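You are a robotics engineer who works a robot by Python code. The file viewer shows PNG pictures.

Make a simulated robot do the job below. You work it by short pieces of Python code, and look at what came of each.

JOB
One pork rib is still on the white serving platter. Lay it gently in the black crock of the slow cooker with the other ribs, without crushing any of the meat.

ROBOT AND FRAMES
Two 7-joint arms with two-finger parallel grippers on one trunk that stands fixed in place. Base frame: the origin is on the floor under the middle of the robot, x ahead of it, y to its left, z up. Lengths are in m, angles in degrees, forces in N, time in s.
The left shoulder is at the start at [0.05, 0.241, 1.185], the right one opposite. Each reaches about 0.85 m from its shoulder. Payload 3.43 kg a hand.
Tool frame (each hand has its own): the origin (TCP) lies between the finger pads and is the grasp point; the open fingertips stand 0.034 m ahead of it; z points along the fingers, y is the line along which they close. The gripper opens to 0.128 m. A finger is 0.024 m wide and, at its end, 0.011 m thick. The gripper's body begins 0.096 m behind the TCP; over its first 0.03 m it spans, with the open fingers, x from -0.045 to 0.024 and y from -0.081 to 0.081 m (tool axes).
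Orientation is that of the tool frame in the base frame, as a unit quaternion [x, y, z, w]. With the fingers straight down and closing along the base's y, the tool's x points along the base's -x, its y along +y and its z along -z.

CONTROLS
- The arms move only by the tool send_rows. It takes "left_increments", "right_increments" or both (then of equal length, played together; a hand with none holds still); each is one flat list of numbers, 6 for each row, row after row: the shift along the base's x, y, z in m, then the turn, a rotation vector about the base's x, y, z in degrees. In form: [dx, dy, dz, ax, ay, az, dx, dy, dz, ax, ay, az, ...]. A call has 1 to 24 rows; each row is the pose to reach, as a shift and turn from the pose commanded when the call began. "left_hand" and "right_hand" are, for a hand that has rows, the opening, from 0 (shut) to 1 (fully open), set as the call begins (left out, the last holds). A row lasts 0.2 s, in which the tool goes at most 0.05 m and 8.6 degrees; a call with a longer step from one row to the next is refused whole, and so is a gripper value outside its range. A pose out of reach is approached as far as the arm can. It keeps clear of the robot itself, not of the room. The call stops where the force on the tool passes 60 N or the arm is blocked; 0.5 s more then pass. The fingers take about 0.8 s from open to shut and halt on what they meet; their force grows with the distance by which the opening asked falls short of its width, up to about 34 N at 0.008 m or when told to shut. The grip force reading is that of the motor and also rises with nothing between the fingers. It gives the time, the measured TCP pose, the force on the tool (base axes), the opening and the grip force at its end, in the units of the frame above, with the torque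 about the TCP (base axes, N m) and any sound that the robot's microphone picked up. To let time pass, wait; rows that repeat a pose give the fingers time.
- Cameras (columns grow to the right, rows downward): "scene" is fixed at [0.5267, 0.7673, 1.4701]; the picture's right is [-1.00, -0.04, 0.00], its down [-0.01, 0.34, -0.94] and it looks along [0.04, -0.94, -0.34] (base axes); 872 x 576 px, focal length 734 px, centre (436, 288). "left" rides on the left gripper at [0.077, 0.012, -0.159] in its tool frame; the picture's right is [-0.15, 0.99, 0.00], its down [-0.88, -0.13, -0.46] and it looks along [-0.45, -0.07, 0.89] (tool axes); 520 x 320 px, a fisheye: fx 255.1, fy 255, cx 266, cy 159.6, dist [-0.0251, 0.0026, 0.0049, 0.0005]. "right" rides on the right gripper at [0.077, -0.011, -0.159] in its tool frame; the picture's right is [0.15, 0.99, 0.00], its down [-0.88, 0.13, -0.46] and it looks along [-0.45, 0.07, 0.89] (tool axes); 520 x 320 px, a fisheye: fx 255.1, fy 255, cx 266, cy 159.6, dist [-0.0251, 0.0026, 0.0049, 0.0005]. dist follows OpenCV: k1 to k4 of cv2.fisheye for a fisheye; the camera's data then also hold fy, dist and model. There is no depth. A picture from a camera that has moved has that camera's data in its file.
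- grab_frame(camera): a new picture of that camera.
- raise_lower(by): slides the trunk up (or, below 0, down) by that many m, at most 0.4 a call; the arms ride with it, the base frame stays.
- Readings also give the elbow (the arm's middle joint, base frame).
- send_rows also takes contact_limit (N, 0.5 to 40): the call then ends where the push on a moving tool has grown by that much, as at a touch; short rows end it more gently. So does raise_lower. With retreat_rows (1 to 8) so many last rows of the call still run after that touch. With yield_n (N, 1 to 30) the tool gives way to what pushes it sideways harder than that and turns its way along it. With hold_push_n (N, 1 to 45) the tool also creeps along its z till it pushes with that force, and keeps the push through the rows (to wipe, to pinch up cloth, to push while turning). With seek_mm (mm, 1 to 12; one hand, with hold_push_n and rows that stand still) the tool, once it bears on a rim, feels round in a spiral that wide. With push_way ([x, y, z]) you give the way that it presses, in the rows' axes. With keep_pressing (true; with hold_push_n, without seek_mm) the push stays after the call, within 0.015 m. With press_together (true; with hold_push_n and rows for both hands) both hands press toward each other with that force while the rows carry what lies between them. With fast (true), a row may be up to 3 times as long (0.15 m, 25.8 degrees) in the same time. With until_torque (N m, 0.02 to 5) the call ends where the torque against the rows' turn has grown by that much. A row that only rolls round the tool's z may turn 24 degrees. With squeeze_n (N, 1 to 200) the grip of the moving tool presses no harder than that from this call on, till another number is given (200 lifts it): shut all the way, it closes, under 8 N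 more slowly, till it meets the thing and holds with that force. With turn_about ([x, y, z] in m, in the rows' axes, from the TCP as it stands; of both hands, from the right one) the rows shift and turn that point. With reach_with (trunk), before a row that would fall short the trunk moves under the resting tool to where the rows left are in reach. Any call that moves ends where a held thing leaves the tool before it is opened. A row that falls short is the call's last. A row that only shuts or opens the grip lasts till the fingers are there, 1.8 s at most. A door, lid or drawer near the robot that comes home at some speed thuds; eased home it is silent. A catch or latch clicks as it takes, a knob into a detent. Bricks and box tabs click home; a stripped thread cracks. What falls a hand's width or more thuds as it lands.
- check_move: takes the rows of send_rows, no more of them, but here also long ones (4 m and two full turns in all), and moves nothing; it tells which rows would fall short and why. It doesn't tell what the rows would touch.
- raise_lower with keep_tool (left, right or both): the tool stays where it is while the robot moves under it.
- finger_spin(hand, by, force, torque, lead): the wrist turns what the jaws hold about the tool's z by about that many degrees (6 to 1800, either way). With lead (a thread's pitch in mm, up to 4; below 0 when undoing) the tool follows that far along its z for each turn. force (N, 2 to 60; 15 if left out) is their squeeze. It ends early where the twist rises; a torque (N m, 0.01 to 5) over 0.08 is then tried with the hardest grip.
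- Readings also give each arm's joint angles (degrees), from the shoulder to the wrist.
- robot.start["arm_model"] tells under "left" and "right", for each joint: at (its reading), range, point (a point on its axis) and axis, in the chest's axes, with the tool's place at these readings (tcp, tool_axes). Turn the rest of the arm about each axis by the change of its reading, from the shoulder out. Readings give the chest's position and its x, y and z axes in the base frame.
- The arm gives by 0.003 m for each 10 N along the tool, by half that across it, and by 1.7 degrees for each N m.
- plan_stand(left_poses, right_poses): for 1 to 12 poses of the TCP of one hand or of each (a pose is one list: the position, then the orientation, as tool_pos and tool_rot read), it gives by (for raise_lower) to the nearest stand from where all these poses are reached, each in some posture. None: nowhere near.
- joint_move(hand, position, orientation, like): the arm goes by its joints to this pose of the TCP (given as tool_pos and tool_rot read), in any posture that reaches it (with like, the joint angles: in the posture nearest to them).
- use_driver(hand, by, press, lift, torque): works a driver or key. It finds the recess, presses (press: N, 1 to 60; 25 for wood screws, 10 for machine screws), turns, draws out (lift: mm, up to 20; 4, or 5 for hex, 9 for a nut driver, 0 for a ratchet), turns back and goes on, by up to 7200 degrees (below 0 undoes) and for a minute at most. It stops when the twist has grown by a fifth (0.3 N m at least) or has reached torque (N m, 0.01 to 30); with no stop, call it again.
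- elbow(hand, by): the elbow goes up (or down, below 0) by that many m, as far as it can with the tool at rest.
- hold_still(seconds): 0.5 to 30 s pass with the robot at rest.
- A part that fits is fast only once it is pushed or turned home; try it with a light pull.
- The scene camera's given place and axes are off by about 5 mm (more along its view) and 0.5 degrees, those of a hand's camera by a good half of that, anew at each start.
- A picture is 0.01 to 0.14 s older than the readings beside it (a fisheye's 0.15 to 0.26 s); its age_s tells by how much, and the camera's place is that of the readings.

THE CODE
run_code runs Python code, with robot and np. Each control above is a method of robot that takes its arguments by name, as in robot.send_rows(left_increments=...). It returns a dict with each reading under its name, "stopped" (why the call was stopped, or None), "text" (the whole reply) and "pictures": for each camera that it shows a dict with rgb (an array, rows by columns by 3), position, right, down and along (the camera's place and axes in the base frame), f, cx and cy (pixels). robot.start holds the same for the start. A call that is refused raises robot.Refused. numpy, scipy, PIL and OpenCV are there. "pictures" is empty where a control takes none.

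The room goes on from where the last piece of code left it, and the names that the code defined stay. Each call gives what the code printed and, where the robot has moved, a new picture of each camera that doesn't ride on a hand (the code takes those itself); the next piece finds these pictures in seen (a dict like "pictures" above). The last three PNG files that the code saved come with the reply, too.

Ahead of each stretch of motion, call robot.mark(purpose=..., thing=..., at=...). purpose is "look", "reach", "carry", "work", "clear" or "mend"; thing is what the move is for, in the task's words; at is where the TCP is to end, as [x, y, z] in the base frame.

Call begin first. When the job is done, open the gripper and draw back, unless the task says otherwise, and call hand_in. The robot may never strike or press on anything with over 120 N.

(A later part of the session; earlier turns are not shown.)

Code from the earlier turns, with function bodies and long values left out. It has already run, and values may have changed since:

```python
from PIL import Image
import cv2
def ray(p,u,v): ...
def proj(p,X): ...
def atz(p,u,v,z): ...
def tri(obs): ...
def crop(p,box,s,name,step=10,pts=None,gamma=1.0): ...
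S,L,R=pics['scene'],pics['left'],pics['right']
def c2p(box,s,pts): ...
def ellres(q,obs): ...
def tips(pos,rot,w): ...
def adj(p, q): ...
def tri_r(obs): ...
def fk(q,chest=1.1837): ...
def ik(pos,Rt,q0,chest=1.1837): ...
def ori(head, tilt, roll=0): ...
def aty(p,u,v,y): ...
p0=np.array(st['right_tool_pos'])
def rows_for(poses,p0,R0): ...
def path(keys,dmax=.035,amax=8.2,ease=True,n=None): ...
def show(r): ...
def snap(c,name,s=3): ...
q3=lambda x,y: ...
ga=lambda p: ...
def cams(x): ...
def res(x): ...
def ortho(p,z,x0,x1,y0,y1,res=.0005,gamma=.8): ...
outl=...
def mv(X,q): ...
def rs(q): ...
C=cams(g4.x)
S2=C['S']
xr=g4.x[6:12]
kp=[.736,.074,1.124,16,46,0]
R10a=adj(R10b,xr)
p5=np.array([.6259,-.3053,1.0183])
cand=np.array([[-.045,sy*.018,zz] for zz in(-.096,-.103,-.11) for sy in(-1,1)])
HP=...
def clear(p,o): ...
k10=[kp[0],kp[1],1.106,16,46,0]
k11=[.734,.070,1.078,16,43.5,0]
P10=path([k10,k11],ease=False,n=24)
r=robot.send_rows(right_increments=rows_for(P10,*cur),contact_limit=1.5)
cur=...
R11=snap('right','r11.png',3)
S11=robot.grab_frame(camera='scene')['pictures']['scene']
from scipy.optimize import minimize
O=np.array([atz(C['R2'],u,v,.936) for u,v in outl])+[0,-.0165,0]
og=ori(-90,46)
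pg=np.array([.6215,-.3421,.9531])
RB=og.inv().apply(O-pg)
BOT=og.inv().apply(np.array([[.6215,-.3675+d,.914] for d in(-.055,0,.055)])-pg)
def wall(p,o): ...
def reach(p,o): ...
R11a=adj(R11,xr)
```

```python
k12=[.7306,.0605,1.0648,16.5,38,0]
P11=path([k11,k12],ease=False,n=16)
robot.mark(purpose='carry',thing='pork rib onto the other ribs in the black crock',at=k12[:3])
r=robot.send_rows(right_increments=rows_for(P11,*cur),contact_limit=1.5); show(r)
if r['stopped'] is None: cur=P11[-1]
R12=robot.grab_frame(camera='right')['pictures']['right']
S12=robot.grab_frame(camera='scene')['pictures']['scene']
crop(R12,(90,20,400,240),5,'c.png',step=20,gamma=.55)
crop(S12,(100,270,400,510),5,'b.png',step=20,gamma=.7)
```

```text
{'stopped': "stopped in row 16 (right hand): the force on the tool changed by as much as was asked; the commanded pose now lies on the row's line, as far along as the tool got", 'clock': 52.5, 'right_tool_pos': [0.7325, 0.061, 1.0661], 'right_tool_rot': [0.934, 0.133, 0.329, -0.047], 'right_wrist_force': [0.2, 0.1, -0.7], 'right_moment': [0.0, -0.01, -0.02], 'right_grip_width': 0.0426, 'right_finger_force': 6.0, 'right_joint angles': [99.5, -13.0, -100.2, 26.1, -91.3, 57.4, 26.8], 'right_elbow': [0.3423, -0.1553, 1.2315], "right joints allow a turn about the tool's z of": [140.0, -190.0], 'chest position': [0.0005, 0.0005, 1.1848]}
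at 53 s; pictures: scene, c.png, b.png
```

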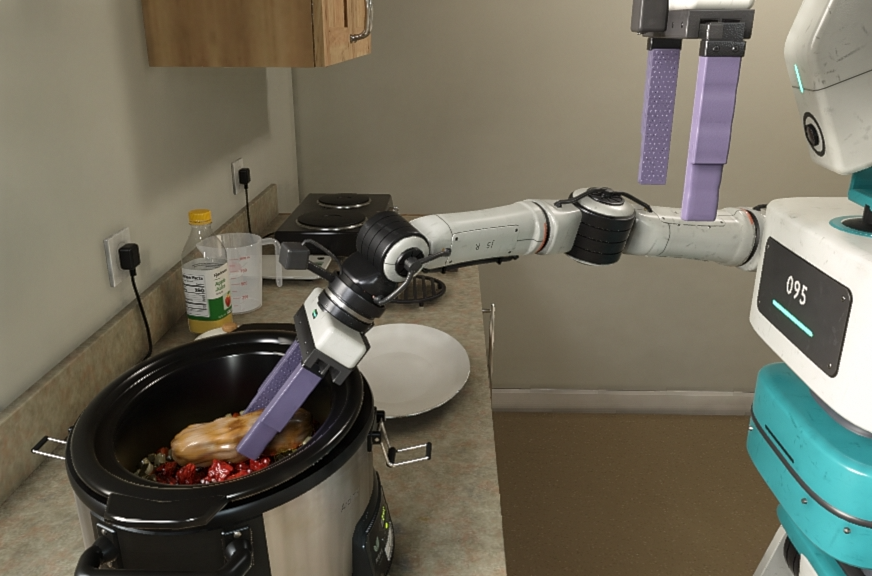

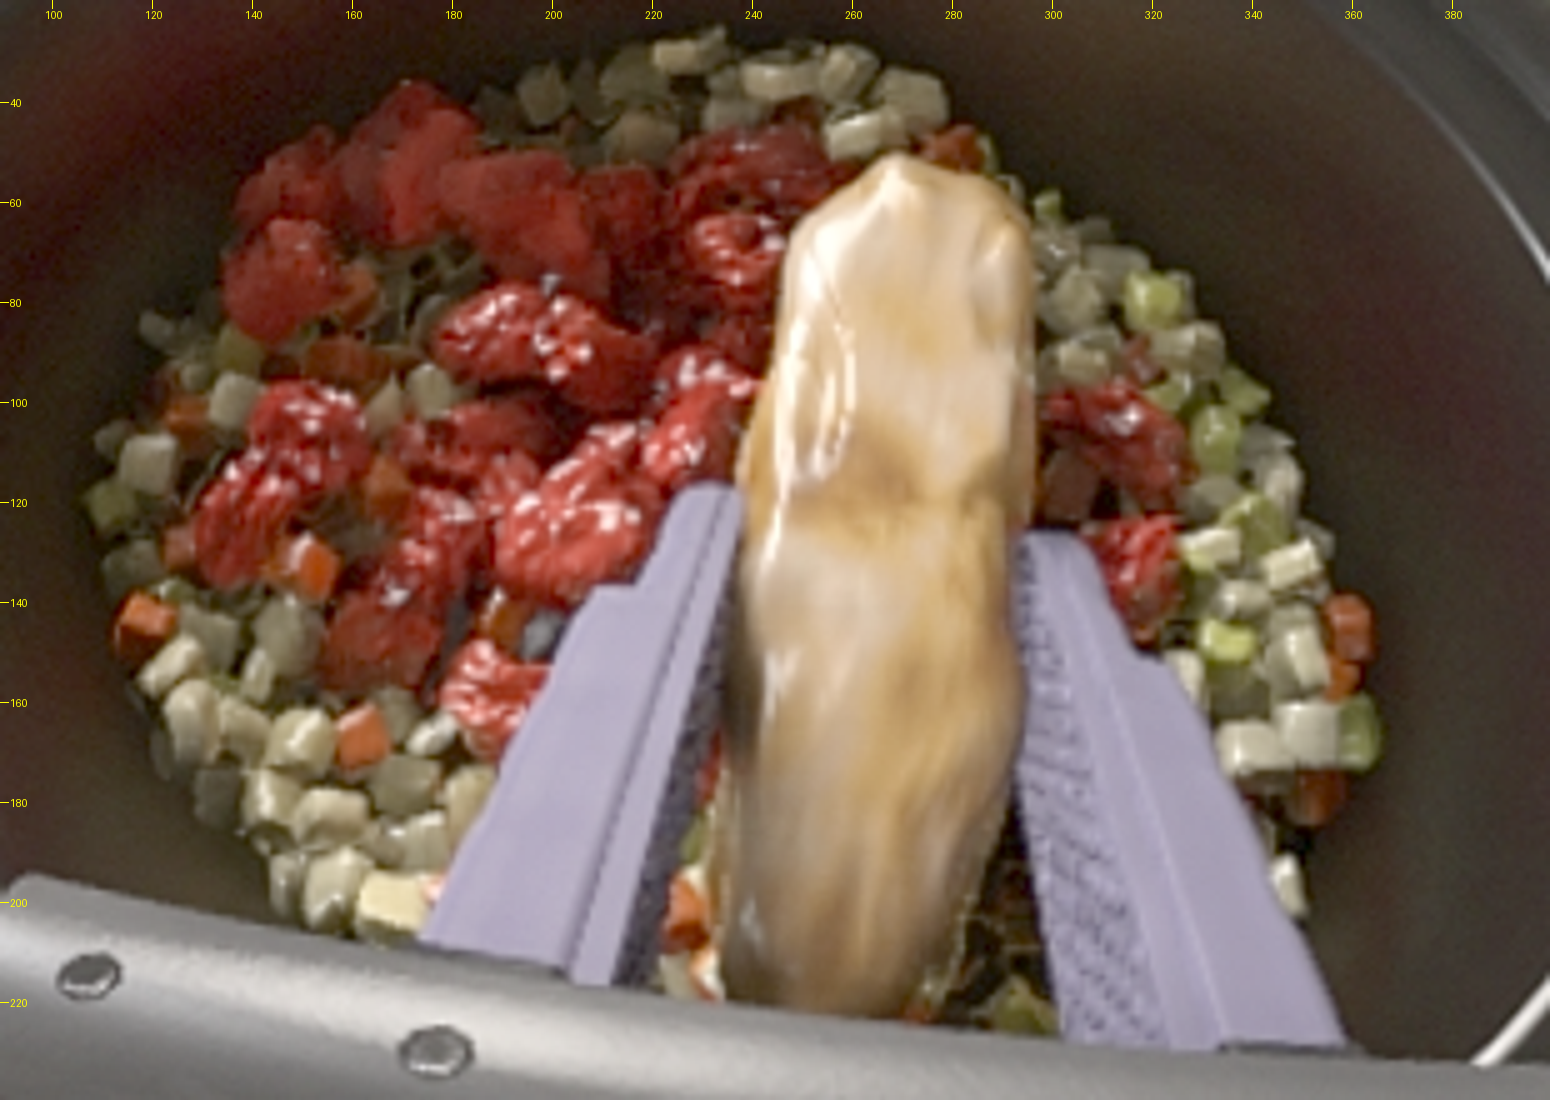

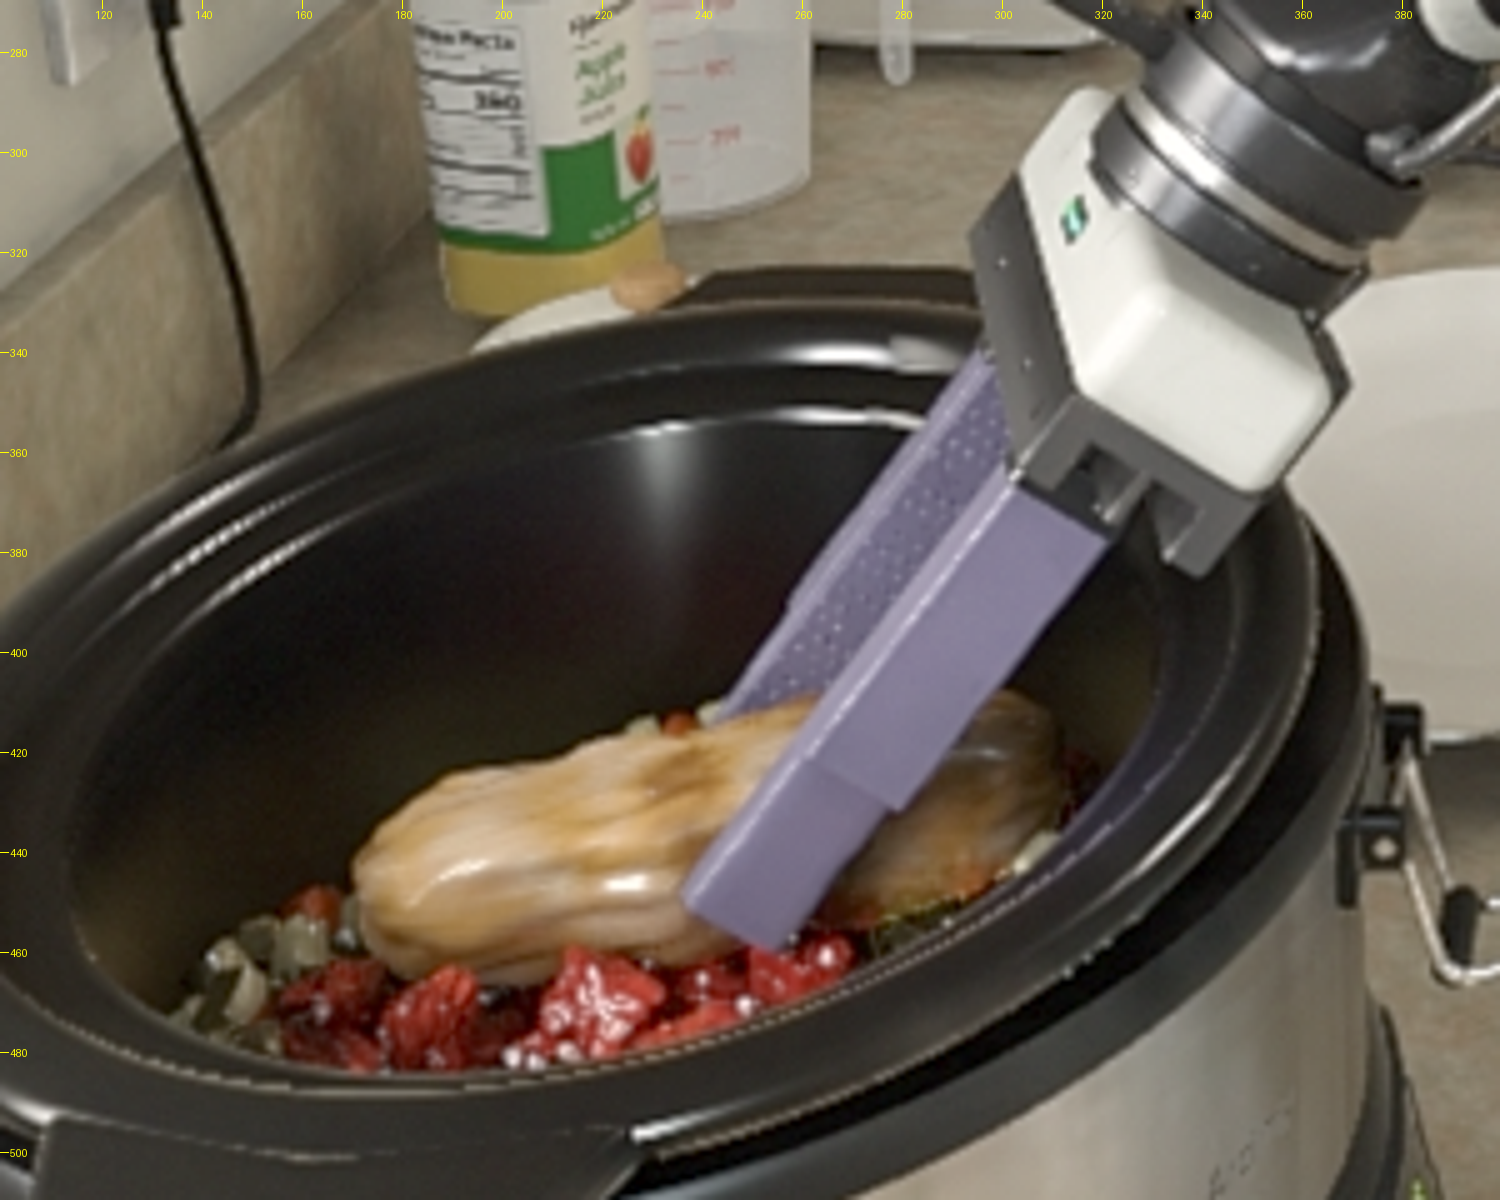

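```python
kc=[.7315,.061,1.066,16.5,38.4,0]; cur=(np.array(kc[:3]),ori(*kc[3:]))
ke=[.59,0.0,1.26,16.5,42,0]
P12=path([kc,[.705,.053,1.115,16.5,38.6,0],[.665,.04,1.18,16.5,40,0],ke],dmax=.022)
chk=robot.check_move(right_increments=rows_for(P12,*cur))['text']; print(len(P12),chk,np.round([clear(*p) for p in P12],3))
robot.mark(purpose='clear',thing='pork rib lying in the black crock',at=ke[:3])
r=robot.send_rows(right_increments=[0.]*6,right_hand=.46); show(r)
R13=robot.grab_frame(camera='right')['pictures']['right']
if chk.startswith('every') and r['right_grip_width']>.054:
    r=robot.send_rows(right_increments=rows_for(P12,*cur)); show(r); cur=P12[-1]
crop(R13,(90,20,400,240),4,'c.png',step=20,gamma=.55)
R14=snap('right','r14.png',3)
S14=robot.grab_frame(camera='scene')['pictures']['scene']
crop(S14,(100,270,400,510),5,'b.png',step=20,gamma=.7)
```

```text
13 every row is in reach [0.013 0.025 0.026 0.035 0.037 0.05  0.059 0.075 0.109 0.123 0.137 0.15
 0.156]
{'stopped': None, 'clock': 58.0, 'right_tool_pos': [0.7328, 0.0609, 1.0662], 'right_tool_rot': [0.935, 0.134, 0.325, -0.048], 'right_wrist_force': [-0.3, -0.4, 0.2], 'right_mean force': [-0.12, 0.16, -0.55], 'right_moment': [0.0, -0.01, -0.03], 'right_grip_width': 0.0585, 'right_finger_force': 0.0, 'right_joint angles': [99.2, -14.2, -99.6, 23.5, -90.6, 58.1, 25.0], 'right_elbow': [0.342, -0.1427, 1.2301], "right joints allow a turn about the tool's z of": [140.0, -190.0], 'chest position': [0.0005, 0.0005, 1.1848]}
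{'stopped': None, 'clock': 61.7, 'right_tool_pos': [0.5896, 0.0008, 1.2604], 'right_tool_rot': [0.925, 0.131, 0.355, -0.049], 'right_wrist_force': [-0.1, -0.3, 0.8], 'right_moment': [0.05, 0.0, -0.01], 'right_grip_width': 0.0587, 'right_finger_force': 0.1, 'right_joint angles': [125.5, 14.1, -93.8, 76.6, -88.8, 74.4, 49.7], 'right_elbow': [0.3001, -0.2945, 1.363], "right joints allow a turn about the tool's z of": [120.0, -220.0], 'chest position': [0.0005, 0.0006, 1.1848]}
at 63 s; pictures: scene, c.png, r14.png, b.png
```

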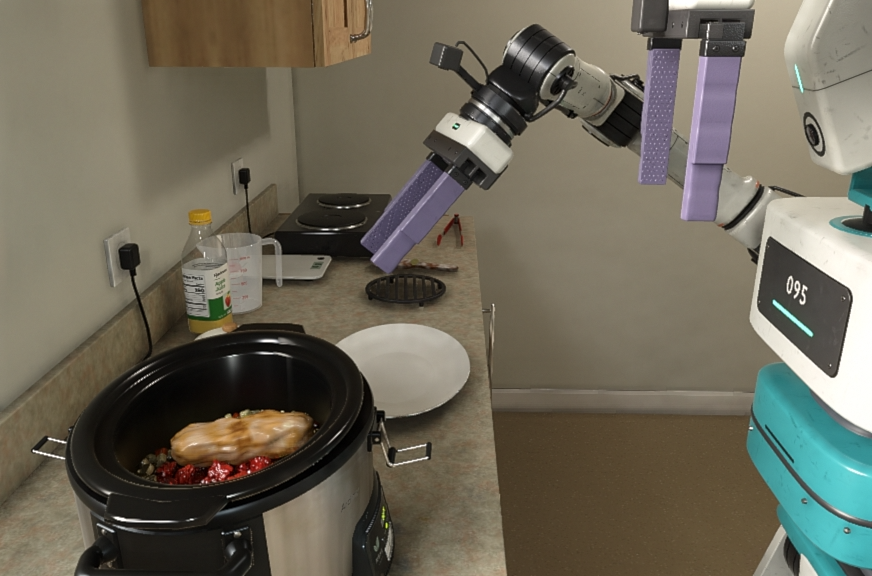

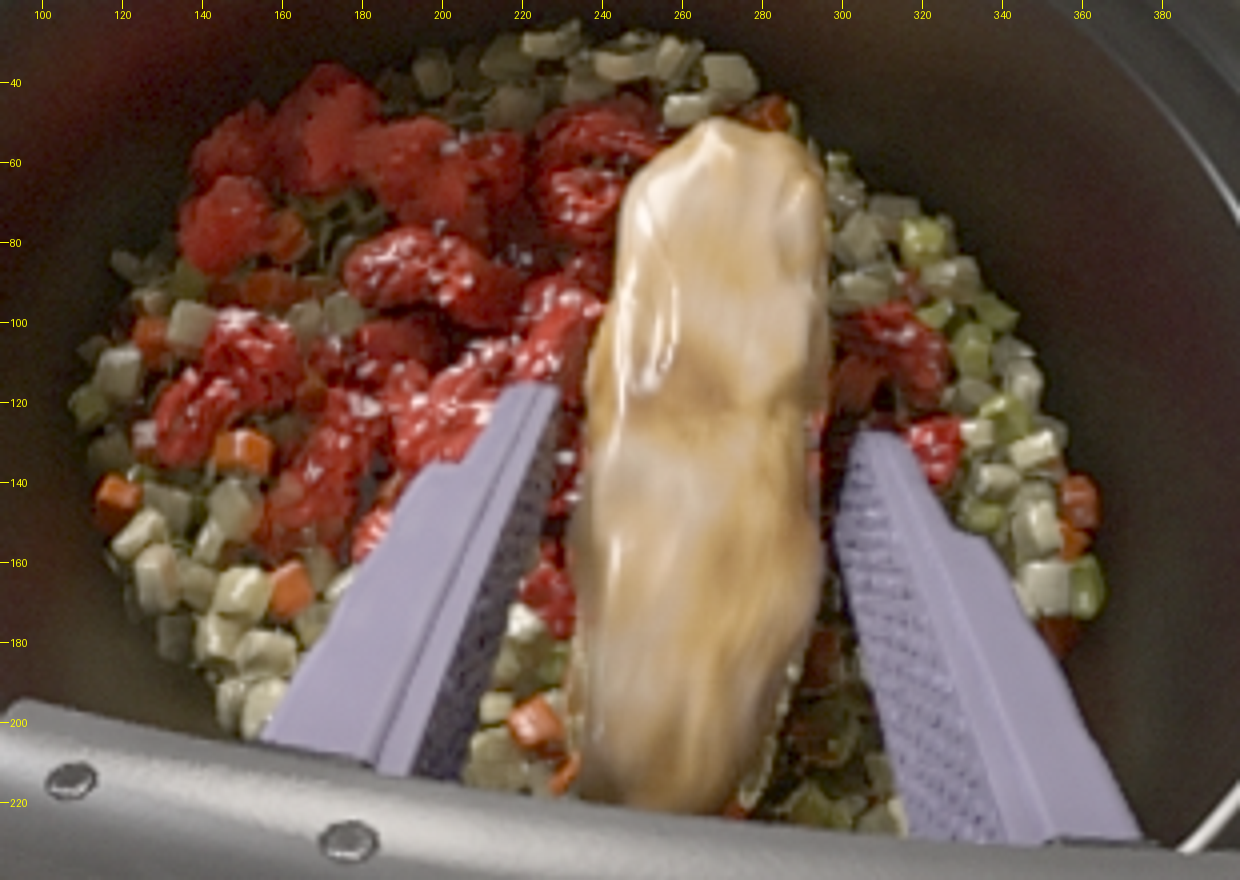

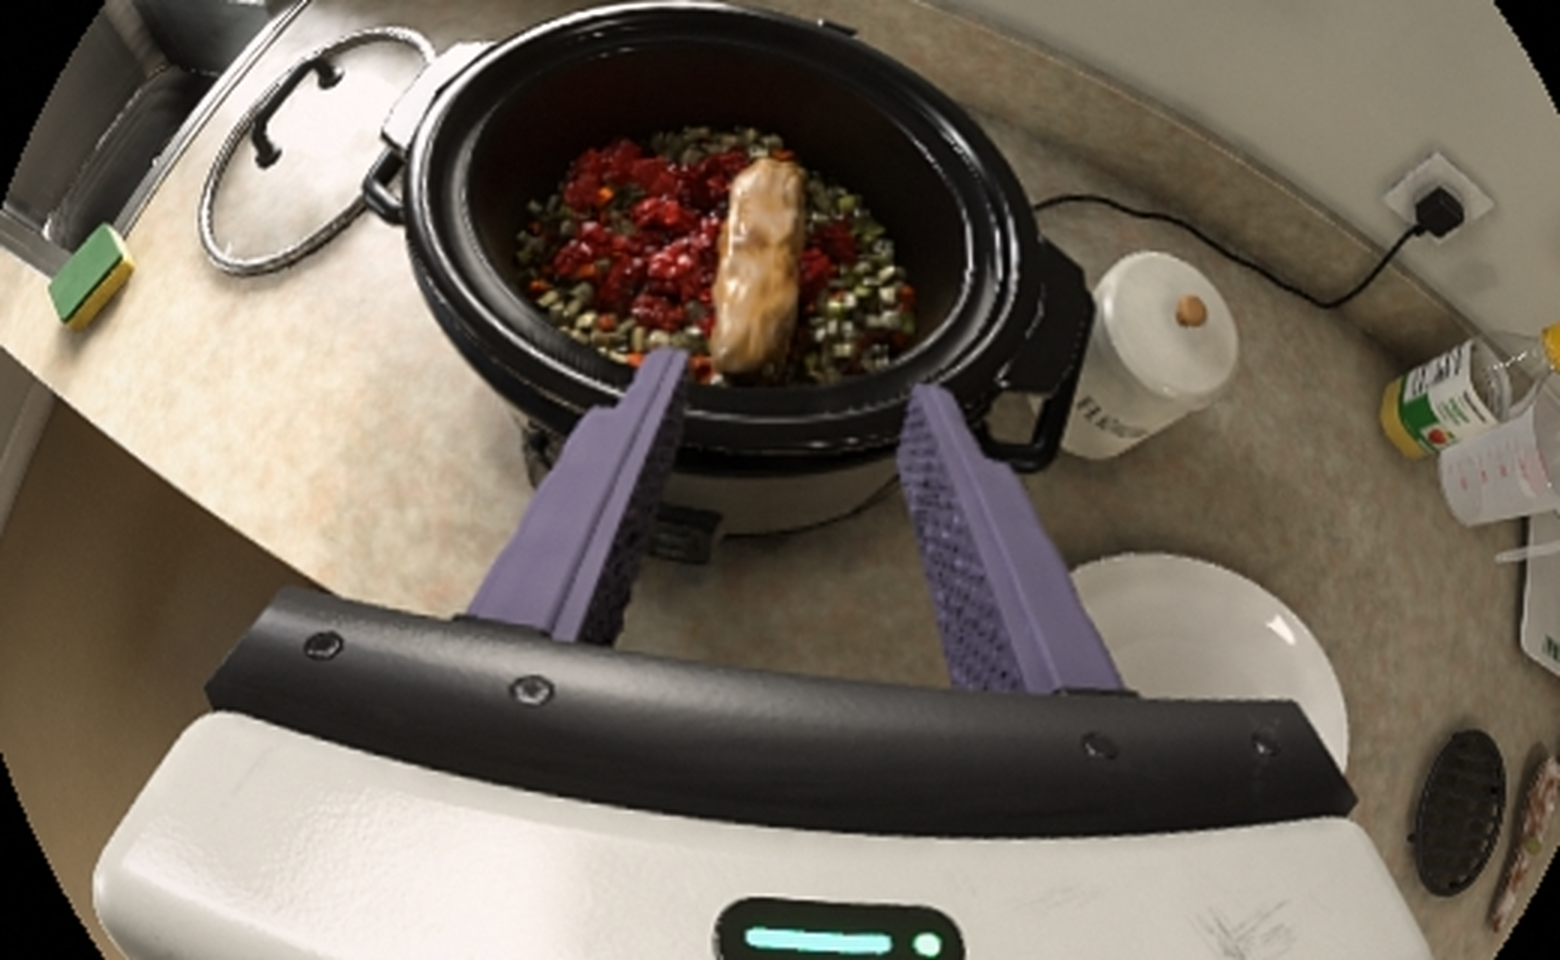

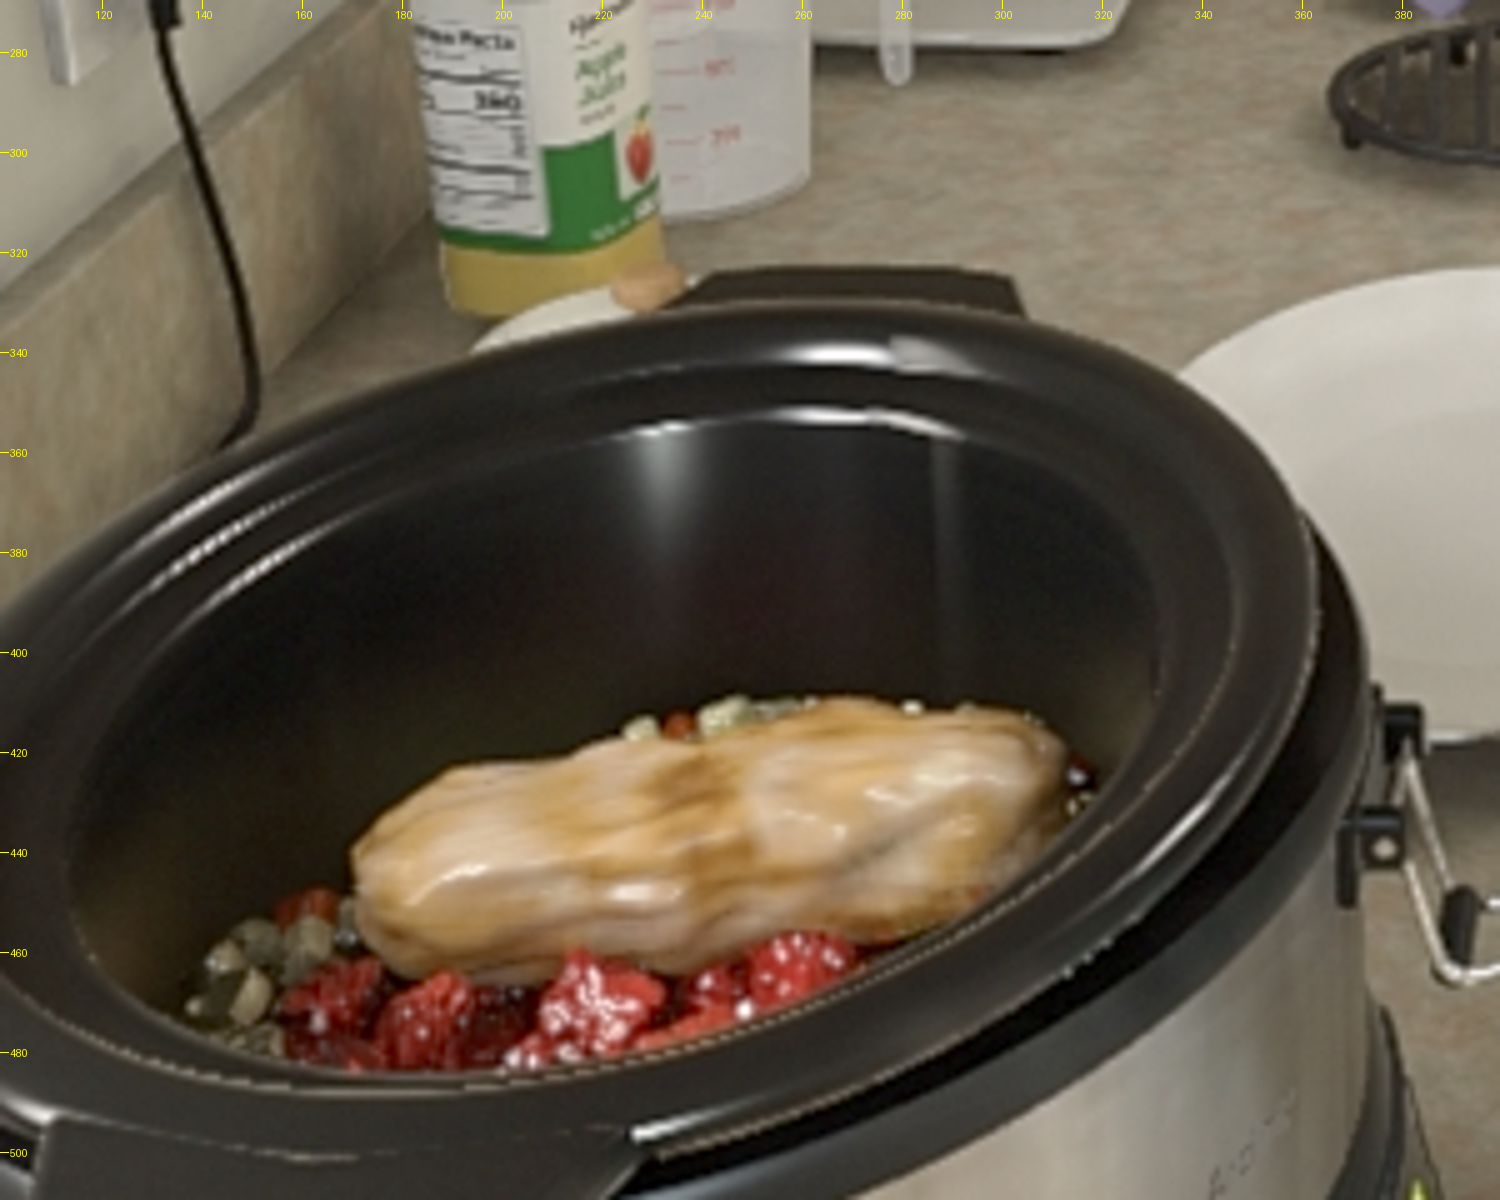

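```python
S15=robot.grab_frame(camera='scene')['pictures']['scene']
print('rib shift px',cv2.phaseCorrelate(ga(S14)[400:475,160:320],ga(S15)[400:475,160:320]))
print('cooker shift px',cv2.phaseCorrelate(ga(S)[490:576,60:440],ga(S15)[490:576,60:440]))
a,b=ga(S),ga(S15); d=np.abs(cv2.GaussianBlur(a-b*np.median(a/np.maximum(b,1)),(0,0),1))
Image.fromarray(np.hstack([S15['rgb'],np.repeat(np.clip(d*4,0,255).astype(np.uint8)[...,None],3,2)])).save('final.png')
```

```text
rib shift px ((0.0017122287277402393, 0.4911168884722841), 0.9939664669036865)
cooker shift px ((-0.00894508656705284, -0.01130758655998676), 0.9852390843960974)
at 63 s; pictures: final.png
```

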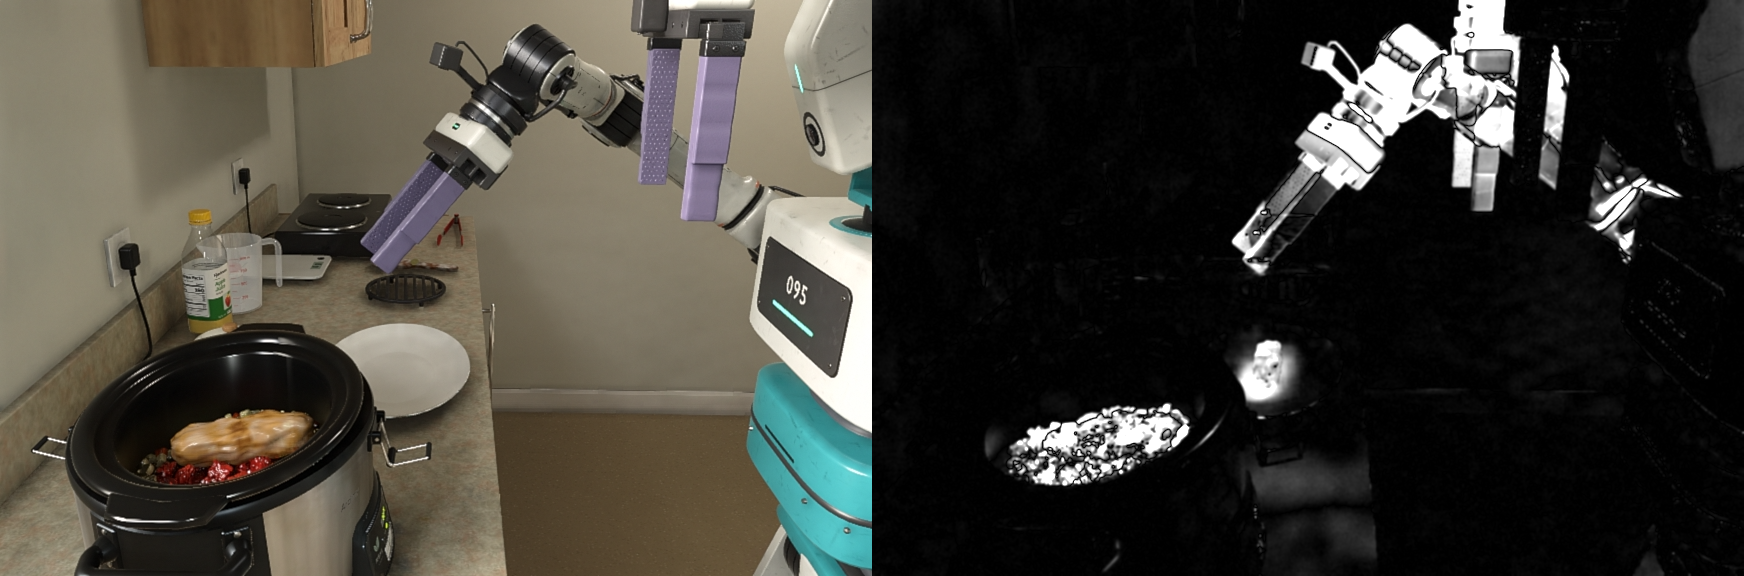

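Request:
hand_in()

```text
Handed in.
```

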